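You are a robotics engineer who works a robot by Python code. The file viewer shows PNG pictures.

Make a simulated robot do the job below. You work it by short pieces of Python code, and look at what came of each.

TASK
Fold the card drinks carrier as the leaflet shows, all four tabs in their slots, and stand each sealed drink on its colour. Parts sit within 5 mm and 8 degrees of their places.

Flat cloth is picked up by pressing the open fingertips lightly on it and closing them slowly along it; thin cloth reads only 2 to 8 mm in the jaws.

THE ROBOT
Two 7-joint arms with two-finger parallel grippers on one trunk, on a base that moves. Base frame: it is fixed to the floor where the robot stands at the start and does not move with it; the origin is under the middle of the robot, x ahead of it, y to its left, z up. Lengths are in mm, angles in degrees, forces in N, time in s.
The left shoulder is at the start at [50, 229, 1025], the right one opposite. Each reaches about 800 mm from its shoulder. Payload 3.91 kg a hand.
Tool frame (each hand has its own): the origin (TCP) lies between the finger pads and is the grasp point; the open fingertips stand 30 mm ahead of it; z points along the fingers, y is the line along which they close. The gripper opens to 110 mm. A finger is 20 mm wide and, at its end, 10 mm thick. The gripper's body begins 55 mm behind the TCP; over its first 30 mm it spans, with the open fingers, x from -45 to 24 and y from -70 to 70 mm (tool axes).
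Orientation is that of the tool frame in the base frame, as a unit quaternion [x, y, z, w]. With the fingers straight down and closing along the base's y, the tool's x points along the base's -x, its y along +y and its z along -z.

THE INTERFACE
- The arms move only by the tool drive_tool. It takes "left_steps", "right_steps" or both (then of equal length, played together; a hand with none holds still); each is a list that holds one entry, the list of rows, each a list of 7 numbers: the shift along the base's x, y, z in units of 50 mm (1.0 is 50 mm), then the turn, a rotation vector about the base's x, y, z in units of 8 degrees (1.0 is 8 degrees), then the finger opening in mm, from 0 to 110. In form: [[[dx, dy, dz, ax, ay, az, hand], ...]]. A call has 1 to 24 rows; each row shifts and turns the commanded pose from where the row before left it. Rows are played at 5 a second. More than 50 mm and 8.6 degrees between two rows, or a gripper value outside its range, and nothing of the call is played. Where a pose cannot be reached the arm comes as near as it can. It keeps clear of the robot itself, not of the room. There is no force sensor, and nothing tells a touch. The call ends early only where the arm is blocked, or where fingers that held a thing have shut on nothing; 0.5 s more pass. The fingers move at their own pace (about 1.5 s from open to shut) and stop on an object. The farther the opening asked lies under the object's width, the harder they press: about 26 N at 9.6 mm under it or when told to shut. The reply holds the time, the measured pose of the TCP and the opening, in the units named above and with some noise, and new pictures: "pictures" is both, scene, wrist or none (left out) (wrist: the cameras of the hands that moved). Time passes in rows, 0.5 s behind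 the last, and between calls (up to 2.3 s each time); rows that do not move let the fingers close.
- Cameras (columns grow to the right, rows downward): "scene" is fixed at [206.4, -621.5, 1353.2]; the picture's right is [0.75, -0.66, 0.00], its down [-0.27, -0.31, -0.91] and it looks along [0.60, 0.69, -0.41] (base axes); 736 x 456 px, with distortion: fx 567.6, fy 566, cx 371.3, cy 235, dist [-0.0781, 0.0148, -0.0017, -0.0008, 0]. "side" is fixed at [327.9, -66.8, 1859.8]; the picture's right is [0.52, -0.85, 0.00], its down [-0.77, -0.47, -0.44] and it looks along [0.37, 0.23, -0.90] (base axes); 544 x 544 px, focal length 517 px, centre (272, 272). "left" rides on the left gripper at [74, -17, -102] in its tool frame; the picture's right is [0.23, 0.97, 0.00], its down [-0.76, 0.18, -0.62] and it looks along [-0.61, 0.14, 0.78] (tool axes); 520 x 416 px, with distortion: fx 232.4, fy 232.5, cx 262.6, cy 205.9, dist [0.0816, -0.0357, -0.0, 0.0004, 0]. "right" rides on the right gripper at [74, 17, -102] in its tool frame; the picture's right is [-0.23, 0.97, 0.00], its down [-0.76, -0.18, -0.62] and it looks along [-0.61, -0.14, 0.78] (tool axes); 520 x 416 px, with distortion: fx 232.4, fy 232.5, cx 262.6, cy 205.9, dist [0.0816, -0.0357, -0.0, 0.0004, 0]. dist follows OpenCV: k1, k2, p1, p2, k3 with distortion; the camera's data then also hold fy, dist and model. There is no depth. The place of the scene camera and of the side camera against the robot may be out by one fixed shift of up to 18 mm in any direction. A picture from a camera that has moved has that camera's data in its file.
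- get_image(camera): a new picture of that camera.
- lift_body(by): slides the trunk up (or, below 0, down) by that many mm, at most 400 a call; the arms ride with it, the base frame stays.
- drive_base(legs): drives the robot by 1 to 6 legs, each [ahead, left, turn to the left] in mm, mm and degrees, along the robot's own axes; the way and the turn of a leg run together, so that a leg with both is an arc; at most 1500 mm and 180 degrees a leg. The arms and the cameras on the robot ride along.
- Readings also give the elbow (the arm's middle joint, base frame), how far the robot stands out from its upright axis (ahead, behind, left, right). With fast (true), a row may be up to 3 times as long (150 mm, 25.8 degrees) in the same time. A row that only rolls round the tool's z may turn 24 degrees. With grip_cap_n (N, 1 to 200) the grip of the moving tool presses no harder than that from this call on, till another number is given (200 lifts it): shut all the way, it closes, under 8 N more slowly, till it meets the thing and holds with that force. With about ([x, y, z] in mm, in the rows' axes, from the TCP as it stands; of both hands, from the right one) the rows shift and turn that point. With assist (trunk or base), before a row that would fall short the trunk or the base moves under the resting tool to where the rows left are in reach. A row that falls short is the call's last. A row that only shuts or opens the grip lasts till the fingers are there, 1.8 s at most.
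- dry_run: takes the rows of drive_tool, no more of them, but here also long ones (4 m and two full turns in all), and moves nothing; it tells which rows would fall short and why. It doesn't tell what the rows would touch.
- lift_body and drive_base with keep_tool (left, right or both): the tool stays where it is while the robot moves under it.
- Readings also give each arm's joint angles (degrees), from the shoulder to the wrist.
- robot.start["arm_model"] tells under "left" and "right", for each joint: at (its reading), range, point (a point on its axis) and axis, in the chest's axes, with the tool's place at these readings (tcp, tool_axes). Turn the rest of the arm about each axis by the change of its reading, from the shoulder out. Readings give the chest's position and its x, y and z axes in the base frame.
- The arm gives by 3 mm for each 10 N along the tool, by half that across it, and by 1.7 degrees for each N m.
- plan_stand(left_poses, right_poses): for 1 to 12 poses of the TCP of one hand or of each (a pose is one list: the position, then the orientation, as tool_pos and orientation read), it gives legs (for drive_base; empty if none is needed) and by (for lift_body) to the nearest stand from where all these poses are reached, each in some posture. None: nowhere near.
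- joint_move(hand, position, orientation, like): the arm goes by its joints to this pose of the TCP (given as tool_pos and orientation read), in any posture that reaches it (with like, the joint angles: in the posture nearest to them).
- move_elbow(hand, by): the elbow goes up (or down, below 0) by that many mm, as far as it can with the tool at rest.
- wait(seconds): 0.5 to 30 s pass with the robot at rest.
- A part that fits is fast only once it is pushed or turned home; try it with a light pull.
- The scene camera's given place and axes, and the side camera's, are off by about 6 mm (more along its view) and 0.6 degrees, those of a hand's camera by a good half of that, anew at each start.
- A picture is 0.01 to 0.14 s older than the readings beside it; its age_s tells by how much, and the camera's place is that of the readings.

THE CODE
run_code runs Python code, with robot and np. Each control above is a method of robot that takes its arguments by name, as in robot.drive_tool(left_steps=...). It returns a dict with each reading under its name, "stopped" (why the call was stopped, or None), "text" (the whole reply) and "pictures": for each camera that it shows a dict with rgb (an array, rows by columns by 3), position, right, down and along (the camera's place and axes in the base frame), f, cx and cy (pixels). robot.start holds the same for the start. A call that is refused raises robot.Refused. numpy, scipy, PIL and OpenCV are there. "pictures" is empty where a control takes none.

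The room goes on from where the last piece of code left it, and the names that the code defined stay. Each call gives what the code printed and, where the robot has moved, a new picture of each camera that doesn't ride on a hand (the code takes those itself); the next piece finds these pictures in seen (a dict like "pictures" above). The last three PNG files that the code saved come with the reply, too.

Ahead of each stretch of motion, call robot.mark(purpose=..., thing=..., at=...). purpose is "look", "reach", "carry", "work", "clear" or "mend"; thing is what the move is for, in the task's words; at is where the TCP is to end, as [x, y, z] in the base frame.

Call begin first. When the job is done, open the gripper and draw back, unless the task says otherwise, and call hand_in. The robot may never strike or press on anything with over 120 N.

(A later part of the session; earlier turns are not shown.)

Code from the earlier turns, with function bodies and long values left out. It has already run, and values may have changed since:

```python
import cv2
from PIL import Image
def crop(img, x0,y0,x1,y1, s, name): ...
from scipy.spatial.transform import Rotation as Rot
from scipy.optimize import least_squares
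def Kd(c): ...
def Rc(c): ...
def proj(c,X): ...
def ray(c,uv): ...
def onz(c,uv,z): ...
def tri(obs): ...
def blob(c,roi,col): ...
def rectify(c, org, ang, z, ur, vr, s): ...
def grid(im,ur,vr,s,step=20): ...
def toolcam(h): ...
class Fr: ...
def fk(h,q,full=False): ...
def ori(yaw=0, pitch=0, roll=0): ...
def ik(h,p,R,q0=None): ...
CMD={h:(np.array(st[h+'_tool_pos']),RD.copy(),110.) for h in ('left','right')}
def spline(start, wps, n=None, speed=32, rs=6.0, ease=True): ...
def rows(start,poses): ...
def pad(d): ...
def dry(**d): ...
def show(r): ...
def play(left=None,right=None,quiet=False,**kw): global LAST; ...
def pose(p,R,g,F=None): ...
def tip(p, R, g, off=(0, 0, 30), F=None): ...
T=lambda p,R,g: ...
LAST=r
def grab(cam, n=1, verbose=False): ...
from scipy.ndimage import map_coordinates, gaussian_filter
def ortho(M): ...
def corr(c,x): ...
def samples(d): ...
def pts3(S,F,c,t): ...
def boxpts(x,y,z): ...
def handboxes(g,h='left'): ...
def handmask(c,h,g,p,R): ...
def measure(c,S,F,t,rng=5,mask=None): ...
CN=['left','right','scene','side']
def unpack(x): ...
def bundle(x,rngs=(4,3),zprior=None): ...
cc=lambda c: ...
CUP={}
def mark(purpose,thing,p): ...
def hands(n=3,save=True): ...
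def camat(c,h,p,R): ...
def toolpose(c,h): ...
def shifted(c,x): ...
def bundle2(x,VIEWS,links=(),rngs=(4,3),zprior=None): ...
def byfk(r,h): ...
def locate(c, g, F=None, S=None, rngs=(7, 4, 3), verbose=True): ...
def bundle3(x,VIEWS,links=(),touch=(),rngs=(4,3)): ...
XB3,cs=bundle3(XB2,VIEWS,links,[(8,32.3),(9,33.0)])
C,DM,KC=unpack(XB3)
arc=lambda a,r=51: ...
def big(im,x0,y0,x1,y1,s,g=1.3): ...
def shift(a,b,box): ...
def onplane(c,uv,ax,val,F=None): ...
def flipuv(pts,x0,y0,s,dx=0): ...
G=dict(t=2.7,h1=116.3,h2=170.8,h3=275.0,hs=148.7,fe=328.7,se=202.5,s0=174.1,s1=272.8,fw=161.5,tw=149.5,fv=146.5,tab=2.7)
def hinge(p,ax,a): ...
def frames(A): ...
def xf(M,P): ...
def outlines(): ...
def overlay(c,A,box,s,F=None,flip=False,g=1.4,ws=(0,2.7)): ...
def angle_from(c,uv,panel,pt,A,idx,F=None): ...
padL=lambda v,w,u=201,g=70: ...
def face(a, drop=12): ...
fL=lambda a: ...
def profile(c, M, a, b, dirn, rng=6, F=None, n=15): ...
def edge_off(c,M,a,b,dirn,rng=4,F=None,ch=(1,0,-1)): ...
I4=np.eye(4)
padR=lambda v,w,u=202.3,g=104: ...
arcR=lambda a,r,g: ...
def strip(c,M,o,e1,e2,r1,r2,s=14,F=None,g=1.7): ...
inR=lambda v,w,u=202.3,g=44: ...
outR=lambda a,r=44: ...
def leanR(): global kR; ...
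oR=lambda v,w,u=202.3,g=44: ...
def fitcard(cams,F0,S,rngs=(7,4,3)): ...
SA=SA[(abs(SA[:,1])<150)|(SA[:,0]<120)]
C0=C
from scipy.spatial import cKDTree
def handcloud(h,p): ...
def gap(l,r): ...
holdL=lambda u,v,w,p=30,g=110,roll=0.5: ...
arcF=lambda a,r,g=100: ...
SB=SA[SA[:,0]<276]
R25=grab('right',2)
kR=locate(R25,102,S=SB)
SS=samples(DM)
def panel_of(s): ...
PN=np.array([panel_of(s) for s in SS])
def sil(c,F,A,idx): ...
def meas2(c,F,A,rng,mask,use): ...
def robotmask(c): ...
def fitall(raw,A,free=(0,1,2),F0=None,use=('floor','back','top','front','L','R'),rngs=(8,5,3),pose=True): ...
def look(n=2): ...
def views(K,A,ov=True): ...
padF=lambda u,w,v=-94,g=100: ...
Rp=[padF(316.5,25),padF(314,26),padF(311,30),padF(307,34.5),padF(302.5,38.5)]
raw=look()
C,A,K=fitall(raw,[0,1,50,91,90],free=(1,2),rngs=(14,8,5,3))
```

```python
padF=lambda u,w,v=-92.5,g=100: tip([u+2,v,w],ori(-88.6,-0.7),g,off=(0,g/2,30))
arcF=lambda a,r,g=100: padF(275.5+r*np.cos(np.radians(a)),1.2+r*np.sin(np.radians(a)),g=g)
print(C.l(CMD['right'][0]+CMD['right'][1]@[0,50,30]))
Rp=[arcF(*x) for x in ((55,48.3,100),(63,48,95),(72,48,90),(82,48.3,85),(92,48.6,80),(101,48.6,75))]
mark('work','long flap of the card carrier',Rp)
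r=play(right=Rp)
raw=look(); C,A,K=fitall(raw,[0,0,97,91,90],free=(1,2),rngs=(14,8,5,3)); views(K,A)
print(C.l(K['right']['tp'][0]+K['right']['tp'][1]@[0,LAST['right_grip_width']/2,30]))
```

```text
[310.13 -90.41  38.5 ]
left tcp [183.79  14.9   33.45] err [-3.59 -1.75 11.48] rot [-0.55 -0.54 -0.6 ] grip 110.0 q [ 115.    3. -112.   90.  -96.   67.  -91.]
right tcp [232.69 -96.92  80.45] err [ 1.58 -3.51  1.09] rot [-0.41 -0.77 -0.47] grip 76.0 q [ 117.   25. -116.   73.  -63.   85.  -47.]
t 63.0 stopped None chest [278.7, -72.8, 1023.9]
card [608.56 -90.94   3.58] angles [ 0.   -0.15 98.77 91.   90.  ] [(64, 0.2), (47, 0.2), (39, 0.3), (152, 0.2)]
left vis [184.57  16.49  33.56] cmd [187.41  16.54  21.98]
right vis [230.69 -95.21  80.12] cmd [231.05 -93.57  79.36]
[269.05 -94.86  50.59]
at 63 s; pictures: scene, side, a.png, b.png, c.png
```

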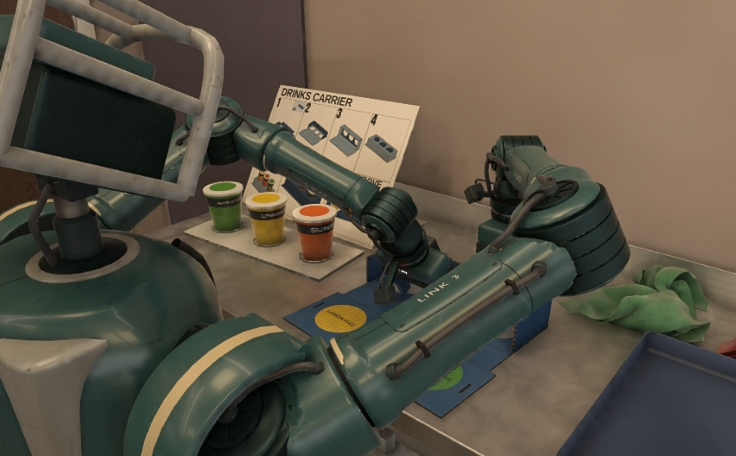

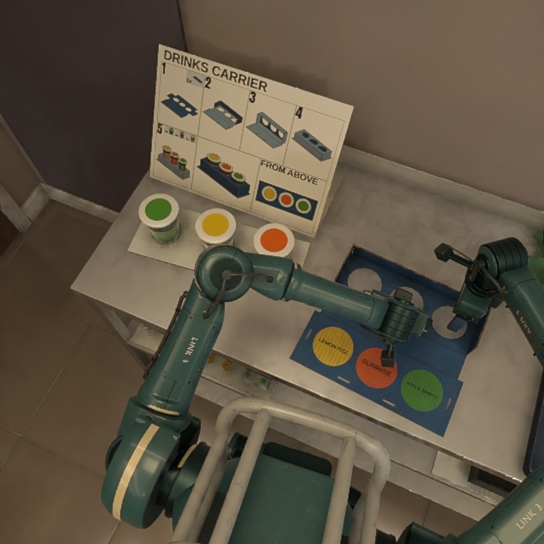

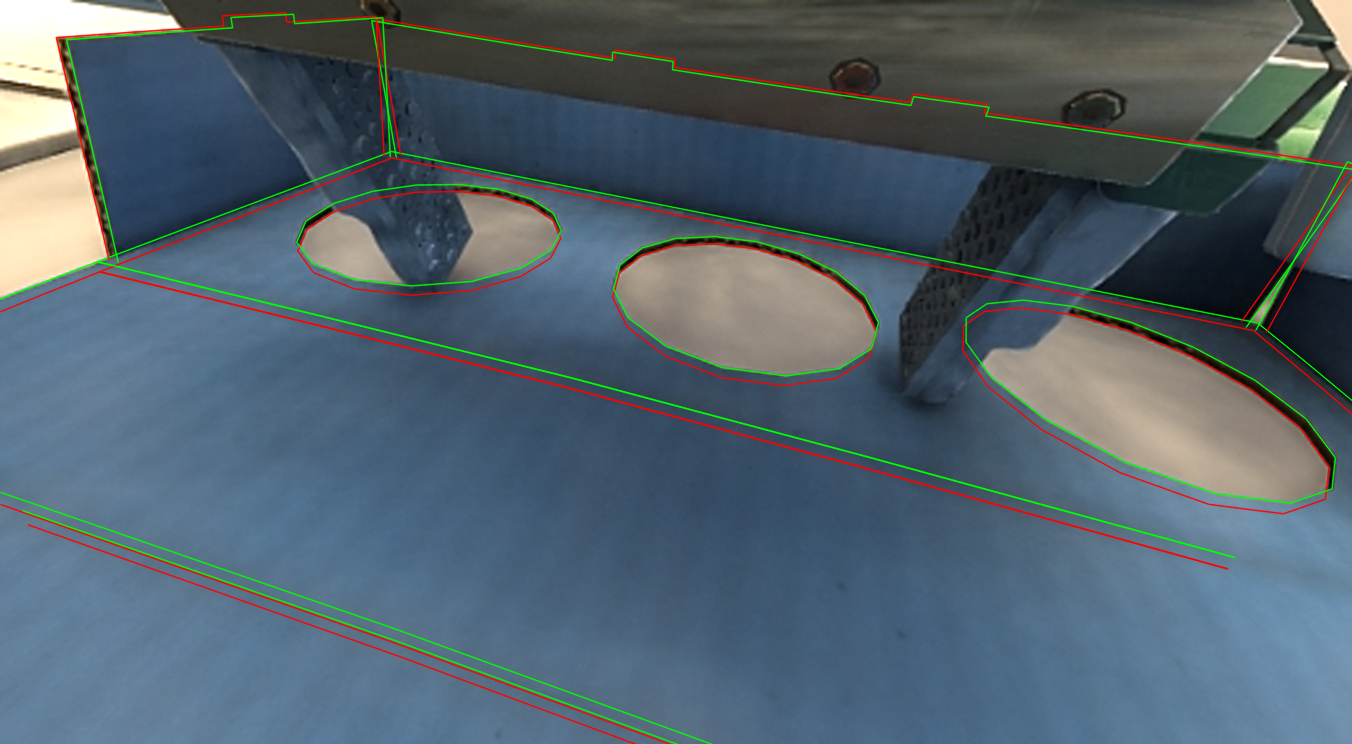

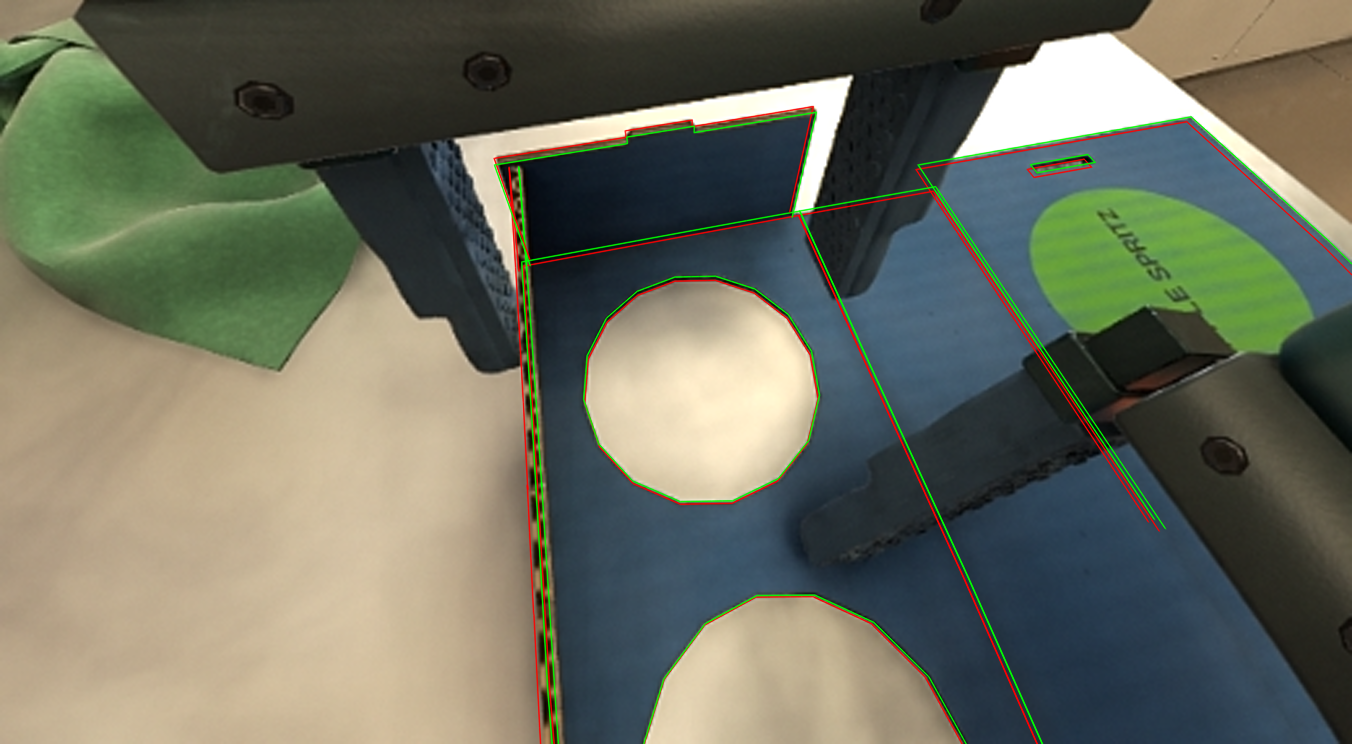

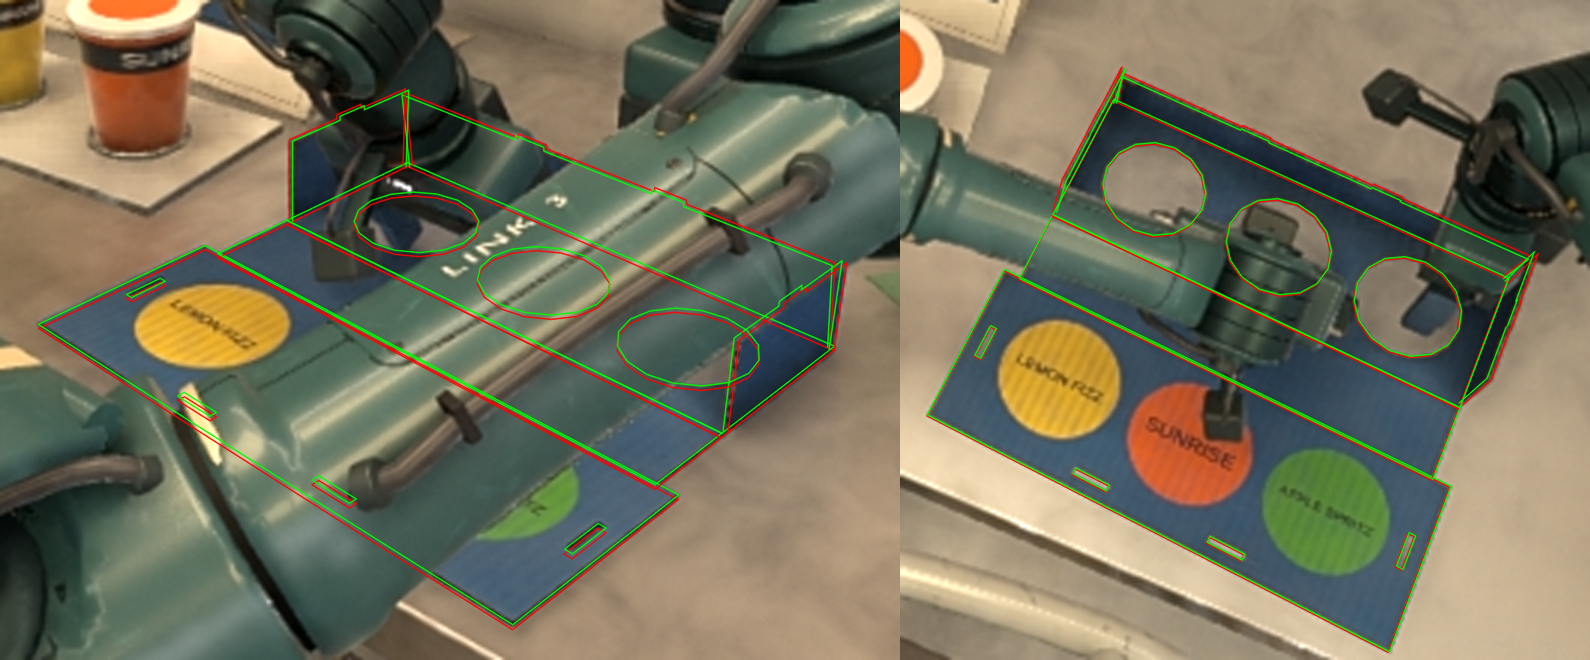

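```python
padF=lambda u,w,v=-96,g=100,p=-0.7: tip([u+2,v,w],ori(-90,p),g,off=(0,g/2,30))
arcF=lambda a,r,g=100,p=-0.7: padF(275.5+r*np.cos(np.radians(a)),1.2+r*np.sin(np.radians(a)),g=g,p=p)
Rp=[arcF(*x) for x in ((111,47.5,69),(122,46.5,63),(134,45.5,57),(146,45,51),(158,45,51),(167,45,51))]+[padF(231,6.0,g=51)]*6
Rb=[arcF(a,44,51,0) for a in (163,145,126,108,95,84,76)]
print([gap(CMD['left'],p) for p in Rp]); r=dry(right=Rp+Rb); assert 'every row' in r['text']
mark('work','long flap of the card carrier',Rp)
r=play(right=Rp)
raw=look(1); C,A,K=fitall(raw,[0,0,171,91,90],free=(1,2))
Image.fromarray(overlay(K['left'],A,(0,130,520,416),2.6,flip=True)).save('d.png')
if A[2]>165:
    mark('clear','long flap of the card carrier',Rb)
    r=play(right=Rb)
    raw=look(); C,A,K=fitall(raw,[0,0,90,91,90],free=(1,)); views(K,A)
```

```text
[14, 14, 13, 14, 13, 13, 9, 9, 9, 9, 9, 9]
every row is in reach
left tcp [183.72  14.79  33.45] err [-3.69 -1.75 11.48] rot [-0.44 -0.57 -0.57] grip 110.0 q [ 115.    3. -113.   90.  -96.   67.  -91.]
right tcp [205.45 -97.48  39.75] err [-2.42 -1.48  3.45] rot [-0.15 -0.37 -0.02] grip 50.6 q [ 115.   29. -118.   83.  -66.   80.  -41.]
t 65.5 stopped None chest [279.1, -73.6, 1024.1]
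card [608.73 -91.     3.56] angles [  0.     0.02 170.92  91.    90.  ] [(49, 0.13), (36, 0.19), (30, 0.4), (120, 0.19)]
left vis [184.6   16.53  33.57] cmd [187.24  16.67  21.98]
right vis [204.63 -95.4   39.53] cmd [207.74 -95.86  36.31]
left tcp [184.05  14.89  33.45] err [-3.19 -1.78 11.48] rot [-0.47 -0.57 -0.46] grip 110.0 q [ 115.    3. -112.   90.  -96.   67.  -91.]
right tcp [260.   -97.84  72.75] err [-2.52 -2.   -1.14] rot [ 0.08 -0.08  0.07] grip 50.6 q [ 113.   22. -115.   62.  -64.   86.  -52.]
t 67.9 stopped None chest [278.2, -73.2, 1024.9]
card [609.14 -91.56   3.71] angles [ 0.    0.04 90.   91.   90.  ] [(67, 0.2), (71, 0.17), (42, 0.22), (157, 0.2)]
left vis [184.54  16.5   33.61] cmd [186.9   16.76  21.98]
right vis [259.6  -96.07  74.4 ] cmd [261.88 -95.95  73.89]
at 68 s; pictures: scene, side, a.png, b.png, c.png
```

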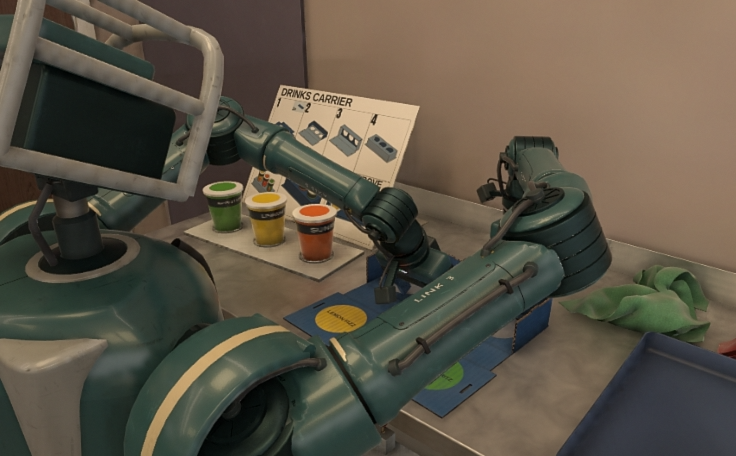

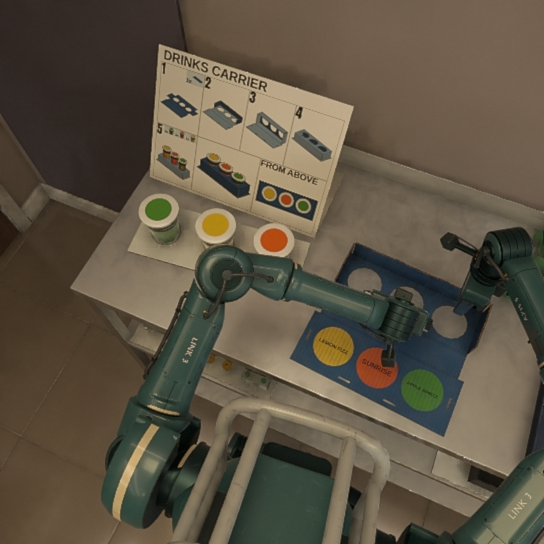

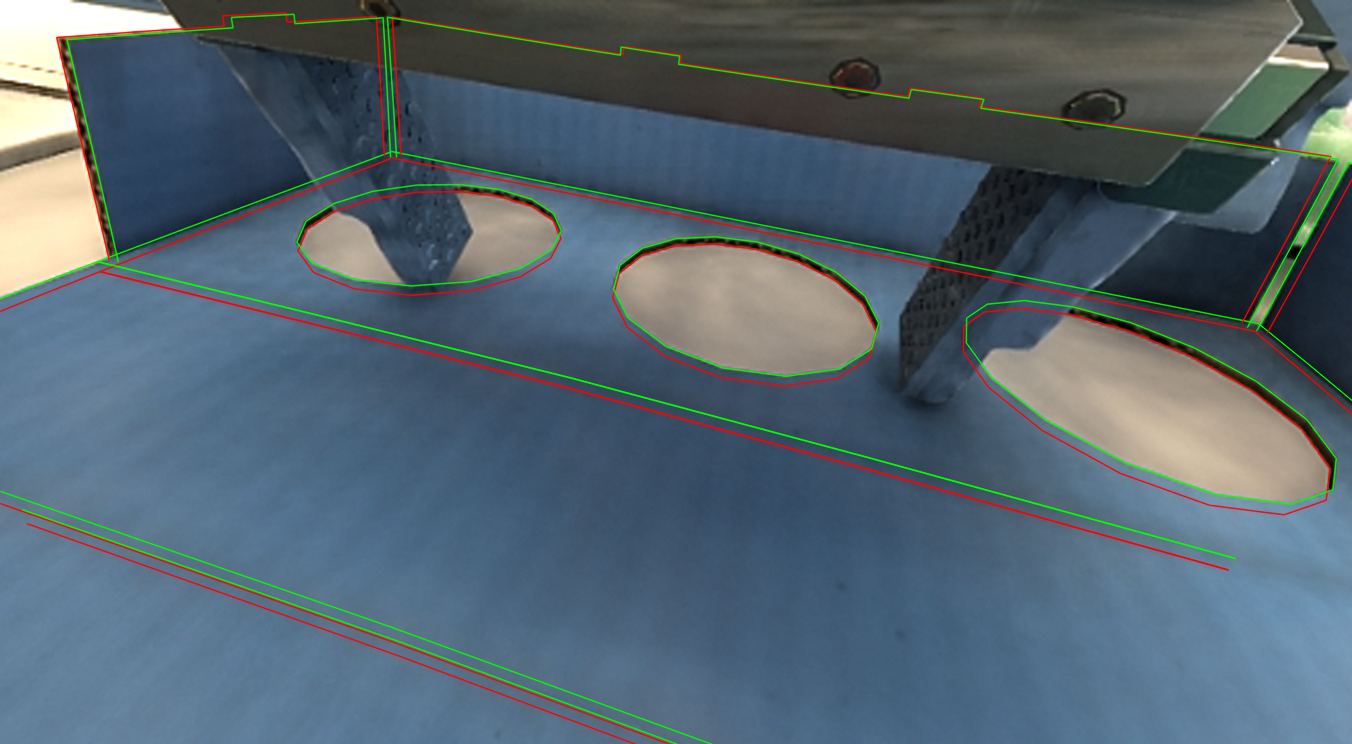

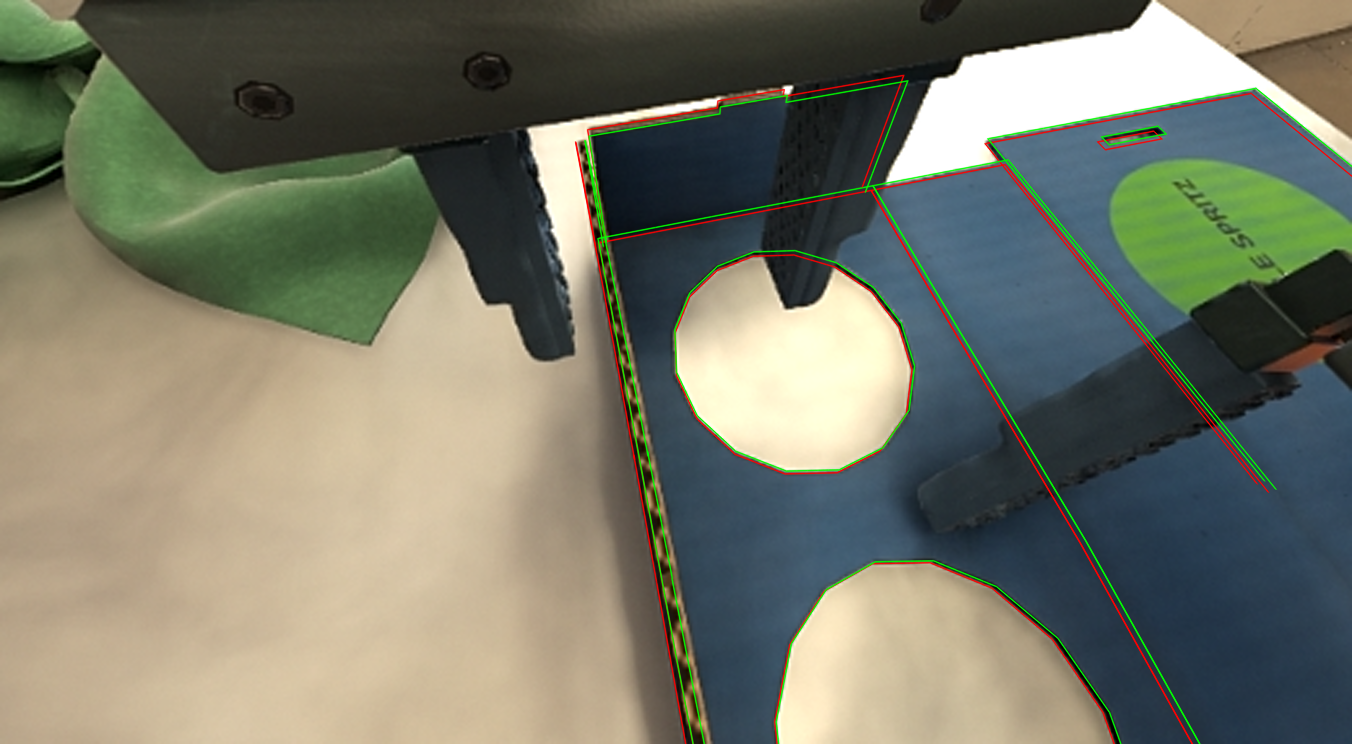

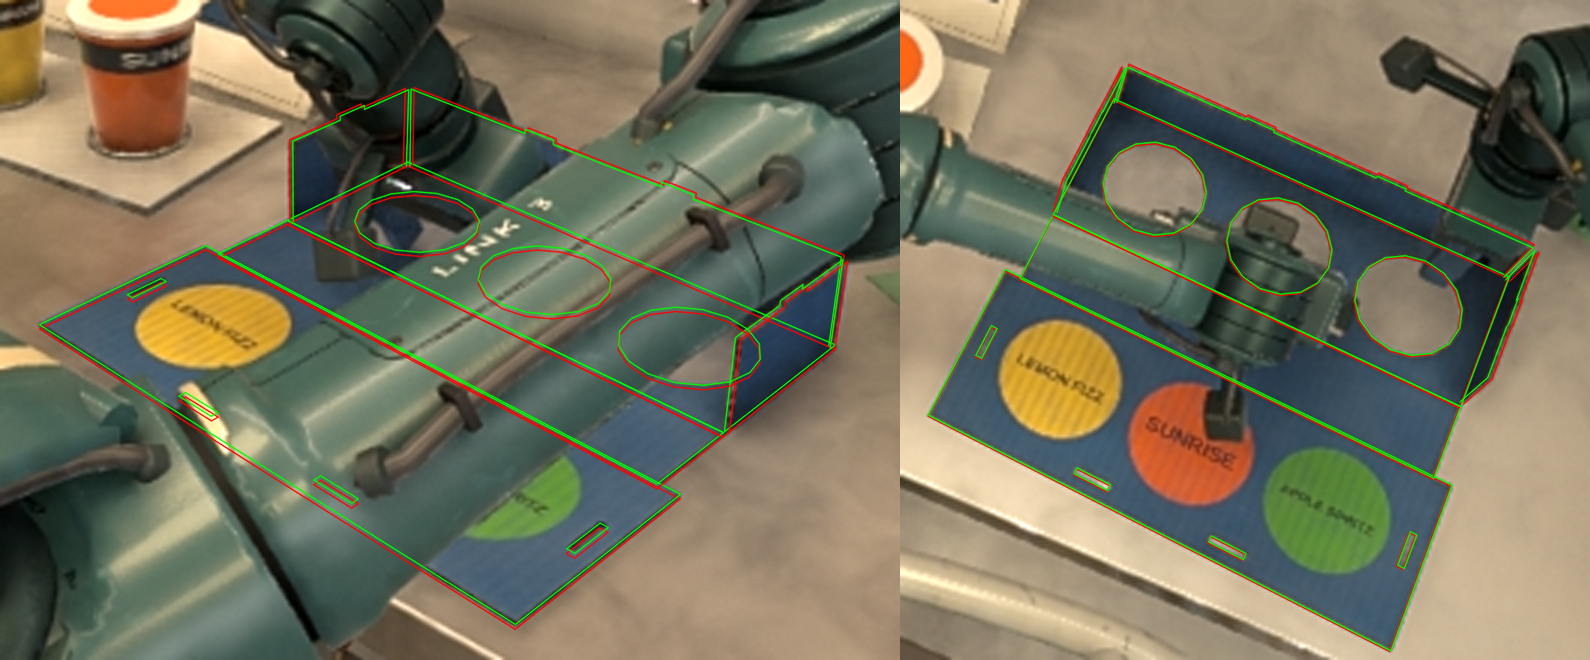

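```python
G.update(h1=116.5,h2=171.0,h3=275.8)
kR=locate(grab('right',5),51,S=SB)
MF=frames([0,0,90,90,90])['front']
for v0,v1 in ((-135,-110),(-105,-65),(-32,0)):
    print(edge_off(kR,MF,[328.7,v0,2.7],[328.7,v1,2.7],[0,0,-1],4),edge_off(kR,MF,[328.7,v0,0],[328.7,v1,0],[0,0,-1],3,ch=(0,0,1)))
Image.fromarray(np.hstack([strip(kR,I4,[275.8,0,54.3],[-1,0,0],[0,-1,0],(-8,8),(a,a+64)) for a in (0,60)]+[strip(kR,I4,[275.8,-149.5,0],[-1,0,0],[0,0,1],(-8,8),(-4,60))])).save('a.png')
print('table edge',C.l(C0.w([[-42,160,0],[-42,0,0],[-42,-160,0]])))
print({k:C.l(v) for k,v in CUP.items()}, C.l(LAST['chest position']))
```

```text
right vis [259.54 -96.1   73.86] [  0.26  -0.67 -89.95] cmd [261.88 -95.95  73.89] fk [259.56 -97.59  74.41] 58 0.12
-1.6 -0.5
-1.5 -0.2
-1.5 -0.3
table edge [[ -44.62  143.29    0.  ]
 [ -32.05  -16.21    0.  ]
 [ -19.47 -175.72    0.  ]]
{'y': array([154.34, 413.31,  97.37]), 'o': array([177.65, 290.09,  97.24]), 'g': array([131.71, 537.26,  97.37])} [-329.06   39.75  164.95]
at 68 s; pictures: a.png
```

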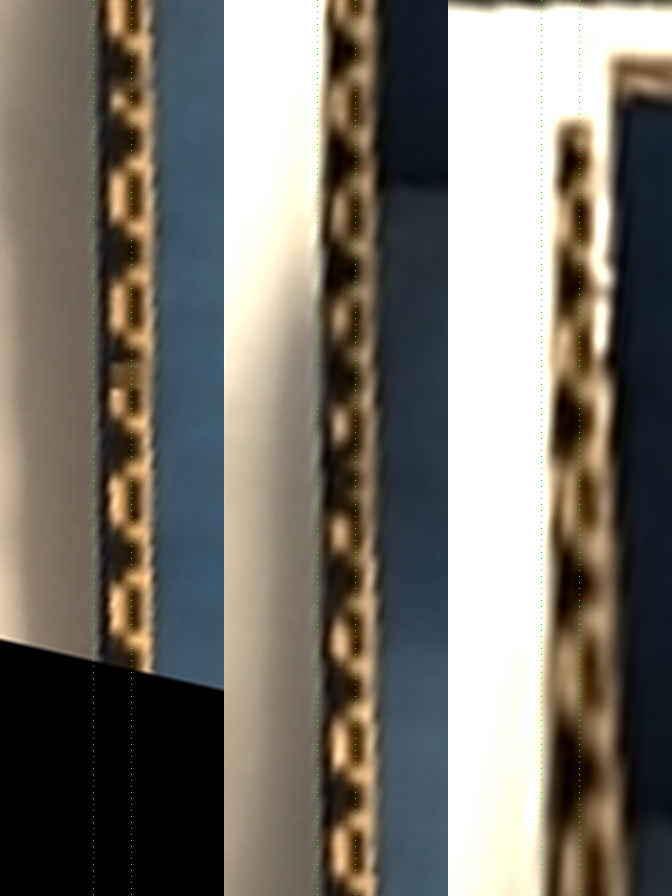

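```python
kL=locate(grab('left',6),110,S=SB)
a=np.hstack([strip(kL,I4,[174.1,149.5,0],[0,-1,0],[0,0,1],(-8,8),(-4,60))]+[strip(k,I4,[11.7,0,2.7],[-1,0,0],[0,1,0],(-8,8),(15,79),F=C0,g=1.2) for k in (cs[2],cs[3])]+[strip(kR,I4,[0,-149.5,2.7],[0,-1,0],[1,0,0],(-8,8),(32,96),g=1.0)])
Image.fromarray(a).save('a.png')
for w in (8,20,35,50): print(w,edge_off(kL,I4,[174.1,148,w-4],[174.1,148,w+4],[0,1,0],2.5),edge_off(kL,I4,[174.1,151,w-4],[174.1,151,w+4],[0,1,0],2.5,ch=(1,1,1)))
```

```text
left vis [184.46  16.53  33.66] [  0.71 -30.4    2.23] cmd [186.9   16.76  21.98] fk [183.77  15.97  34.52] 56 0.16
8 0.4 -0.3
20 0.0 -0.4
35 -0.5 -0.7
50 -0.9 -0.8
at 68 s; pictures: a.png
```

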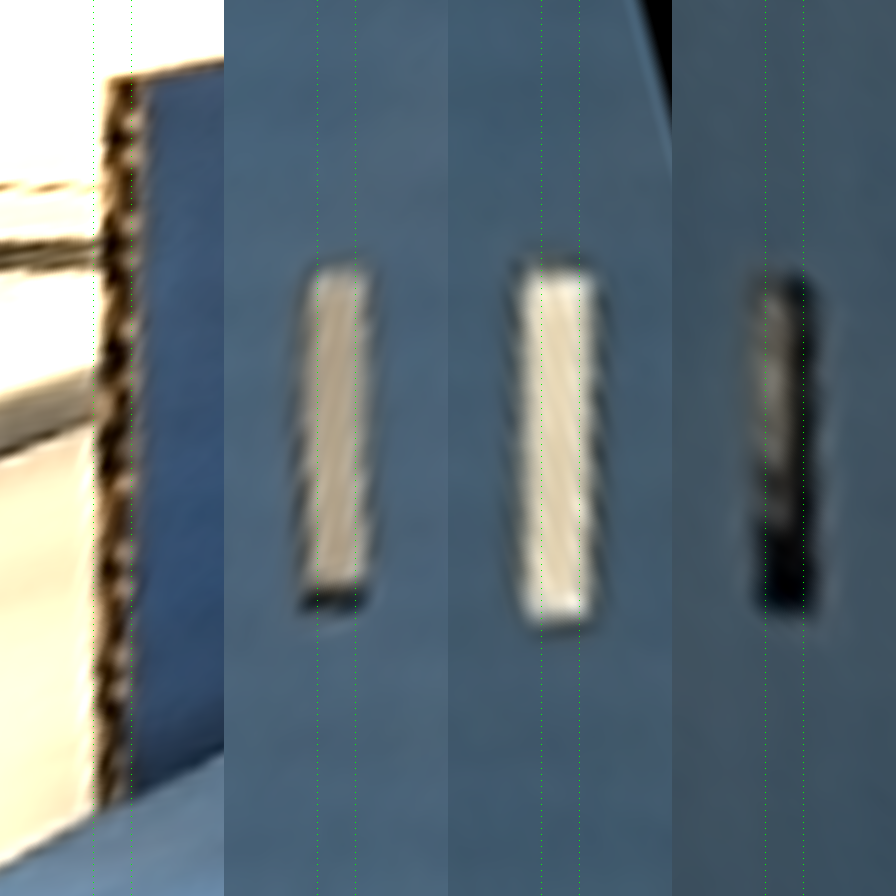

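```python
inF=lambda u,w=44,v=-96,g=51: tip([u+2.3,v,w],ori(-90,0),g,off=(0,-g/2,30))
backL=lambda v,w=39,u=186: tip([u,v,w],ori(0,30),110,off=(10,65,30))
up=(CMD['left'][0]+C.R@[-1,0,14],CMD['left'][1],110.)
Lp=[up]+spline(up,[backL(143)],n=5)
Rp=spline(CMD['right'],[inF(270.5)],n=6)
dry(left=Lp,right=Rp)
mark('work','flaps of the card carrier',Lp)
r=play(left=Lp,right=Rp)
C,A,K=fitall(look(1),[0,0,91,91,90],free=())
def leans():
    global kL,kR
    kL=locate(grab('left',4),110,S=SB); kR=locate(grab('right',4),51,S=SB)
    print('left finger back',C.l(kL['tp'][0]+kL['tp'][1]@[10,65,30]),'right inner pad',C.l(kR['tp'][0]+kR['tp'][1]@[0,-25.3,30]))
    for w in (8,20,35,48): print(w,edge_off(kL,I4,[174.1,148,w-4],[174.1,148,w+4],[0,1,0],2.5),edge_off(kL,I4,[174.1,151,w-4],[174.1,151,w+4],[0,1,0],2.5,ch=(1,1,1)))
    for v0,v1 in ((-135,-115),(-80,-62),(-32,0)): print(edge_off(kR,MF,[328.7,v0,2.7],[328.7,v1,2.7],[0,0,-1],4),edge_off(kR,MF,[328.7,v0,0],[328.7,v1,0],[0,0,-1],3,ch=(0,0,1)))
    Image.fromarray(np.hstack([strip(kL,I4,[174.1,149.5,0],[0,-1,0],[0,0,1],(-8,8),(-4,60))]+[strip(kR,I4,[275.8,0,54.3],[-1,0,0],[0,-1,0],(-8,8),(a,a+64)) for a in (0,60)])).save('a.png')
    Image.fromarray(np.hstack([overlay(kL,[0,0,90,90,90],(40,130,280,330),3,flip=True),overlay(kR,[0,0,90,90,90],(180,150,420,350),3,flip=True)])).save('b.png')
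leans()
```

```text
every row is in reach
left tcp [180.92  77.01  67.55] err [ 1.26 -0.99 -2.43] rot [-0.1  -0.27  0.18] grip 110.0 q [ 120.   15. -112.   99.  -94.   66.  -97.]
right tcp [298.62 -98.28  73.15] err [ 0.32 -2.28 -0.85] rot [ 0.    0.   -0.06] grip 50.6 q [ 109.   15. -114.   46.  -64.   90.  -60.]
t 70.2 stopped None chest [282.3, -74.0, 1024.2]
card [610.52 -91.42   3.97] angles [ 0.  0. 91. 91. 90.] [(92, 0.19), (71, 0.12), (59, 0.1), (187, 0.2)]
left vis [178.78  76.59  68.64] cmd [178.63  77.16  69.98]
right vis [295.66 -97.19  73.22] cmd [296.5  -97.36  74.  ]
left vis [179.03  76.77  68.56] [  0.02 -30.06  -0.02] cmd [178.63  77.16  69.98] fk [180.38  76.03  67.93] 63 0.13
right vis [295.83 -97.3   73.41] [  0.03  -0.22 -90.15] cmd [296.5  -97.36  74.  ] fk [ 297.55 -100.38   72.6 ] 59 0.11
left finger back [185.42 141.78  37.61] right inner pad [270.62 -97.3   43.34]
8 0.1 -0.5
20 -0.3 -0.6
35 -0.7 -0.8
48 -0.9 -1.0
-1.4 -1.7
-1.8 -1.9
-1.4 -2.0
at 70 s; pictures: scene, side, a.png, b.png
```

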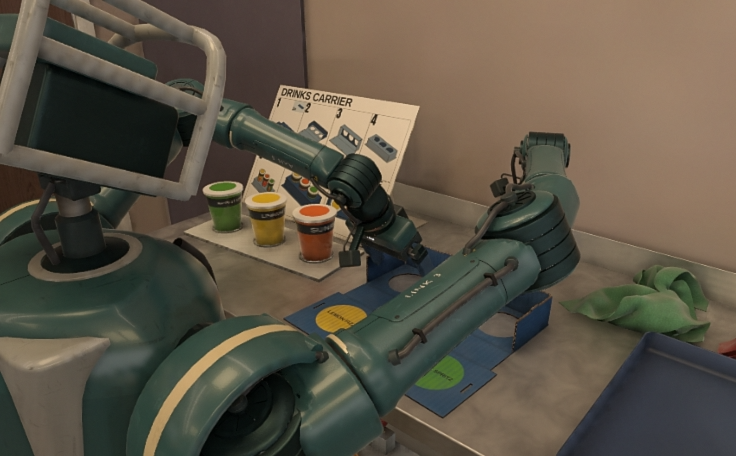

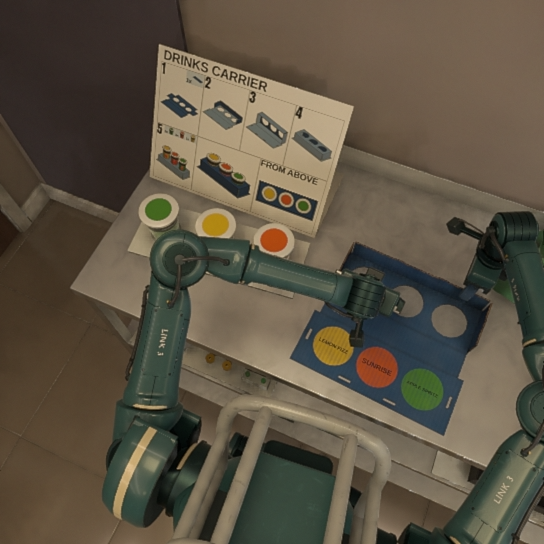

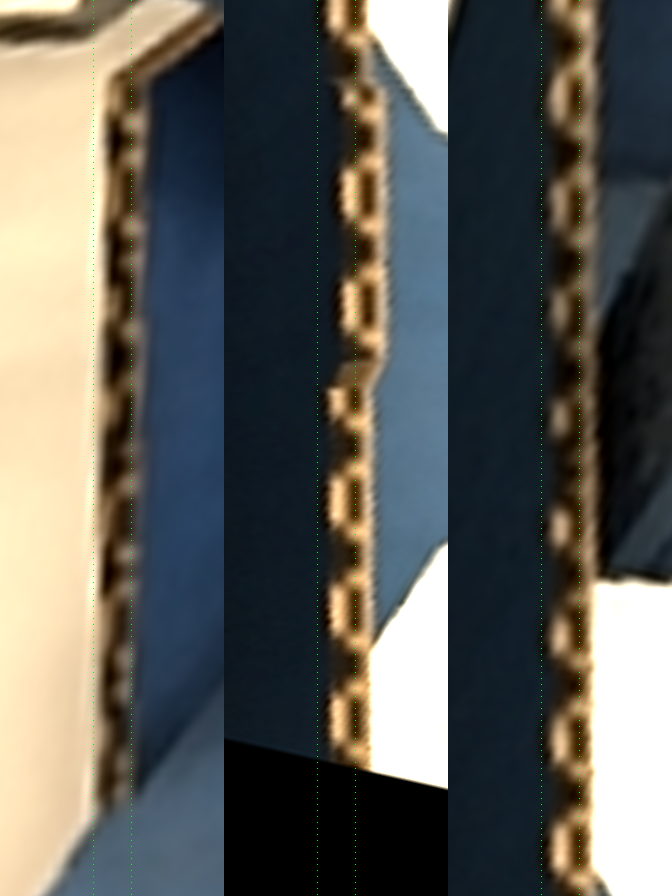

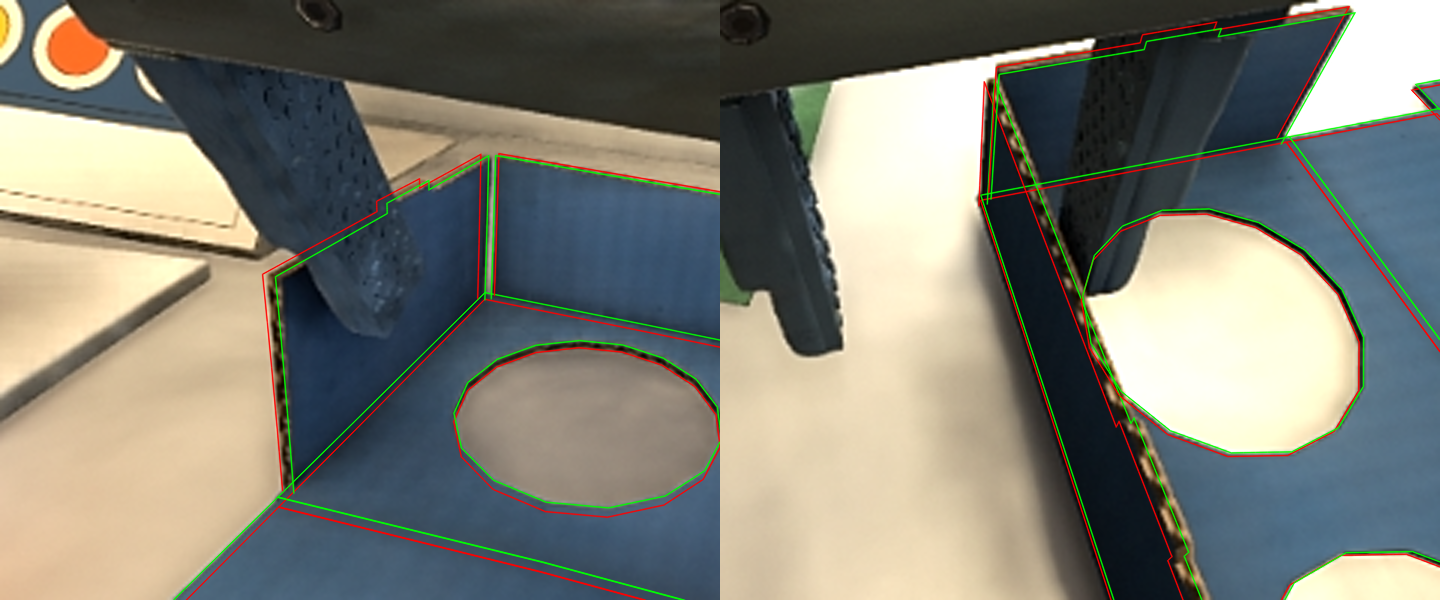

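```python
def rel(h,*ds,g=None):
    p,R,g0=CMD[h]; return [(p+C.R@np.array(d,float),R,g0 if g is None else float(g)) for d in ds]
Lp=rel('left',[0,3.5,3],[0,5.7,3]); Rp=rel('right',[2,0,0],[3.4,0,0])
mark('work','flaps of the card carrier',Lp)
r=play(left=Lp,right=Rp,quiet=True); leans()
```

```text
left vis [178.51  82.64  72.21] [  0.03 -30.07  -0.04] cmd [178.63  82.86  72.98] fk [179.69  81.38  72.51] 61 0.12
right vis [298.41 -97.56  73.75] [ -0.02  -0.19 -90.18] cmd [299.9  -97.36  74.  ] fk [ 299.68 -100.28   72.97] 59 0.12
left finger back [184.92 147.65  41.29] right inner pad [273.16 -97.55  43.7 ]
8 0.4 -0.4
20 0.3 0.1
35 0.5 0.3
48 0.6 0.5
-1.3 -1.7
-1.7 -1.8
-1.3 -1.9
at 72 s; pictures: scene, side, a.png, b.png
```

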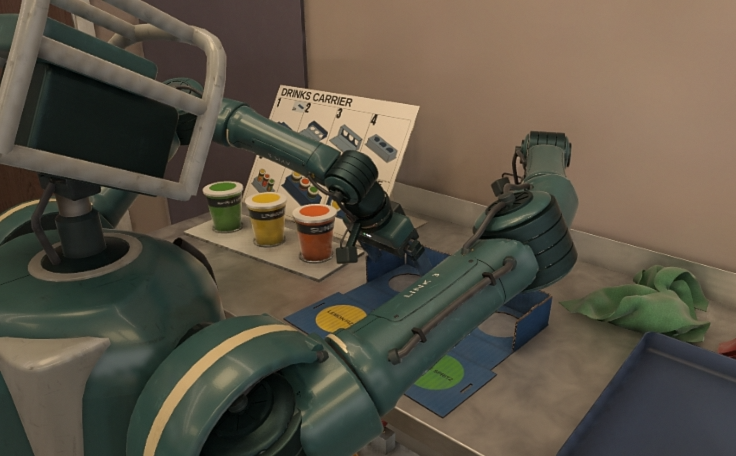

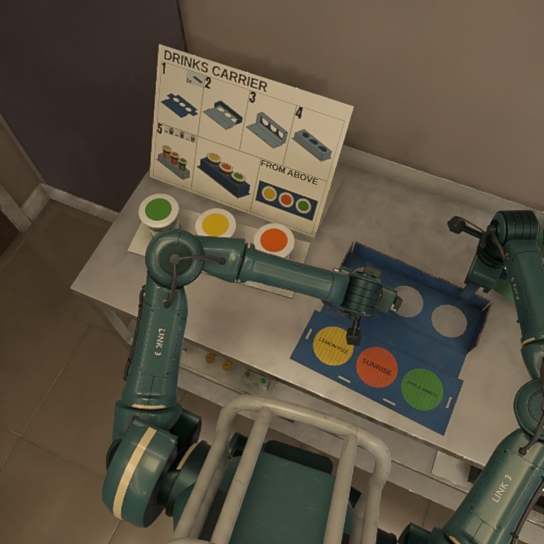

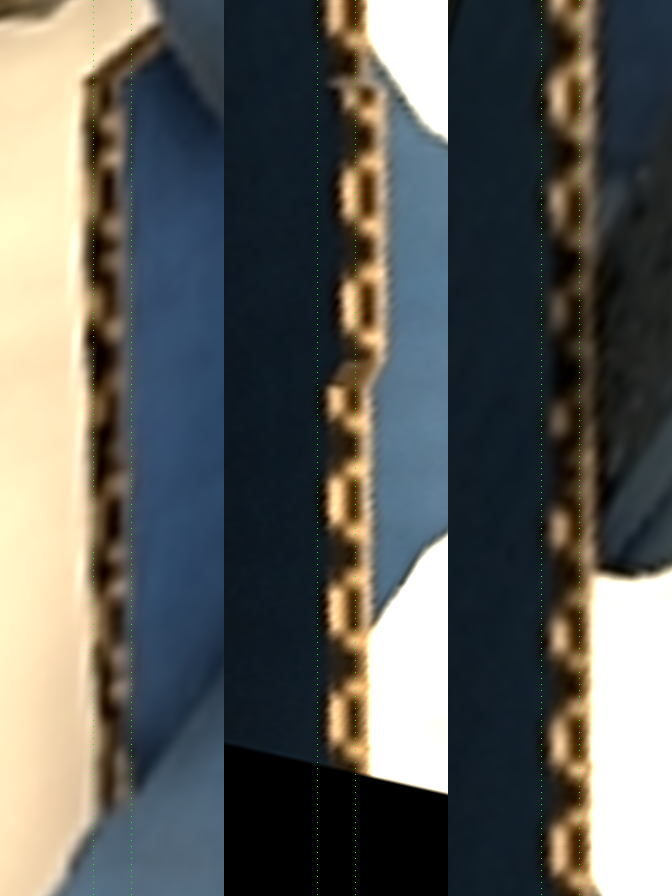

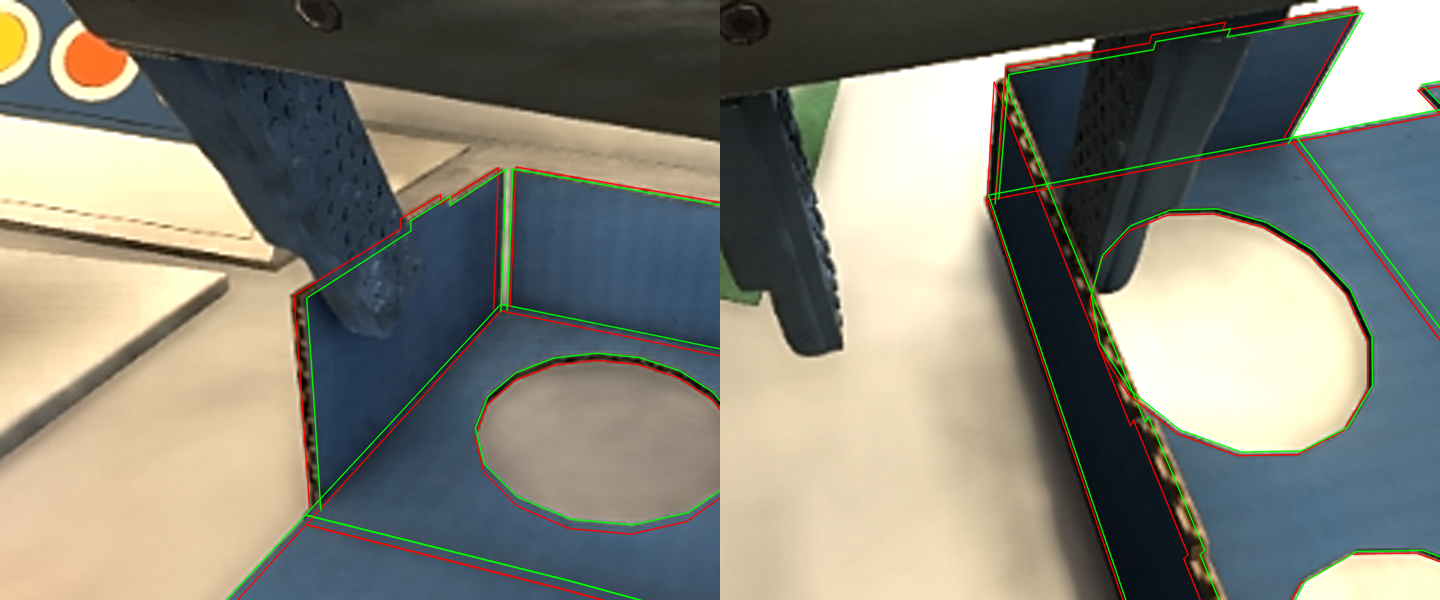

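```python
Lp=spline(CMD['left'],[holdL(170,55,36,35),holdL(134,0,10,47),holdL(133,-2,-8,47)],n=10)
Rp=rel('right',[1.15,0,0],[1.15,0,0],[1.15,0,0]); Rp+=spline(Rp[-1],[padF(291,42,g=70,p=-1),padF(284,12,g=70,p=-1)],n=7)
arcT=lambda a,r,g=70: padF(171+r*np.cos(np.radians(a)),1.2+r*np.sin(np.radians(a)),g=g,p=-1)
print([gap(a,b) for a,b in zip(Lp,Rp)],[gap(Lp[-1],arcT(a,102)) for a in (0,20,40,60,80,90)])
def cardcloud(A,use=('back','top','front','L','R')):
    M=frames(A); g=G; R_={'back':(g['h1'],g['h2'],-149.5,149.5),'top':(g['h2'],g['h3'],-149.5,149.5),'front':(g['h3'],g['fe']+3,-146.5,146.5),'L':(174,273,149.5,205),'R':(174,273,-205,-149.5)}; out=[]
    for n in use:
        a,b,c,d=R_[n]; P=np.stack(np.meshgrid(np.linspace(a,b,int((b-a)/3)),np.linspace(c,d,int((d-c)/3)),[1.4]),-1).reshape(-1,3); out.append(xf(M[n],P))
    return C.w(np.concatenate(out))
def gapcard(h,p,A,use=('top','front','L','R')): return round(float(cKDTree(cardcloud(A,use)).query(handcloud(h,p))[0].min()))
print([gapcard('left',Lp[-1],[0,a,90,90,90]) for a in (0,30,60,70,80,90)])
r=dry(left=Lp,right=Rp+[arcT(a,102) for a in (0,20,40,60,80,90)]); assert 'every row' in r['text']
mark('reach','top panel of the card carrier',Rp)
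r=play(left=Lp,right=Rp)
C,A,K=fitall(look(2),[0,0,90,90,90],free=()); views(K,A)
kL=locate(grab('left',4),110,S=SB); kR=locate(grab('right',4),70,S=SB)
for w in (8,20,35,48): print(w,edge_off(kL,I4,[174.1,148,w-4],[174.1,148,w+4],[0,1,0],2.5),edge_off(kL,I4,[174.1,151,w-4],[174.1,151,w+4],[0,1,0],2.5,ch=(1,1,1)))
for v0,v1 in ((-100,-80),(-80,-62),(-32,0)): print(edge_off(kR,MF,[328.7,v0,2.7],[328.7,v1,2.7],[0,0,-1],4),edge_off(kR,MF,[328.7,v0,0],[328.7,v1,0],[0,0,-1],3,ch=(0,0,1)))
Image.fromarray(np.hstack([strip(kL,I4,[174.1,149.5,0],[0,-1,0],[0,0,1],(-8,8),(-4,60))]+[strip(kR,I4,[275.8,0,54.3],[-1,0,0],[0,-1,0],(-8,8),(a,a+64)) for a in (0,60)])).save('c.png')
```

```text
[89, 85, 84, 77, 71, 69, 68, 66, 63, 63] [49, 56, 56, 37, 16, 11]
[25, 25, 25, 25, 25, 16]
every row is in reach
left tcp [118.86  -4.41  29.85] err [ 0.99 -2.17 10.08] rot [-0.5  -1.46 -0.07] grip 110.0 q [ 120.   -3. -116.  110. -118.   73.  -61.]
right tcp [250.99 -96.87  41.65] err [-0.54 -0.87 -0.95] rot [-0.06 -0.27 -0.24] grip 69.9 q [ 112.   23. -117.   67.  -64.   83.  -50.]
t 74.6 stopped None chest [279.5, -72.8, 1024.0]
card [610.24 -91.45   4.03] angles [ 0.  0. 90. 90. 90.] [(87, 0.2), (47, 0.2), (40, 0.1), (144, 0.18)]
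left vis [118.45  -3.1   29.64] cmd [118.15  -2.36  19.77]
right vis [250.27 -96.4   41.95] cmd [251.7  -96.26  42.61]
left vis [118.45  -3.04  29.68] [  0.13 -48.55  -0.08] cmd [118.15  -2.36  19.77] fk [117.75  -3.1   28.95] 79 0.18
right vis [250.04 -96.35  41.78] [ -0.78   0.28 -90.2 ] cmd [251.7  -96.26  42.61] fk [250.4  -98.14  42.01] 45 0.12
8 0.5 0.0
20 0.7 0.3
35 0.8 0.6
48 1.3 2.1
-1.0 -0.8
-1.1 -0.9
-1.1 -1.1
at 75 s; pictures: scene, side, a.png, b.png, c.png
```

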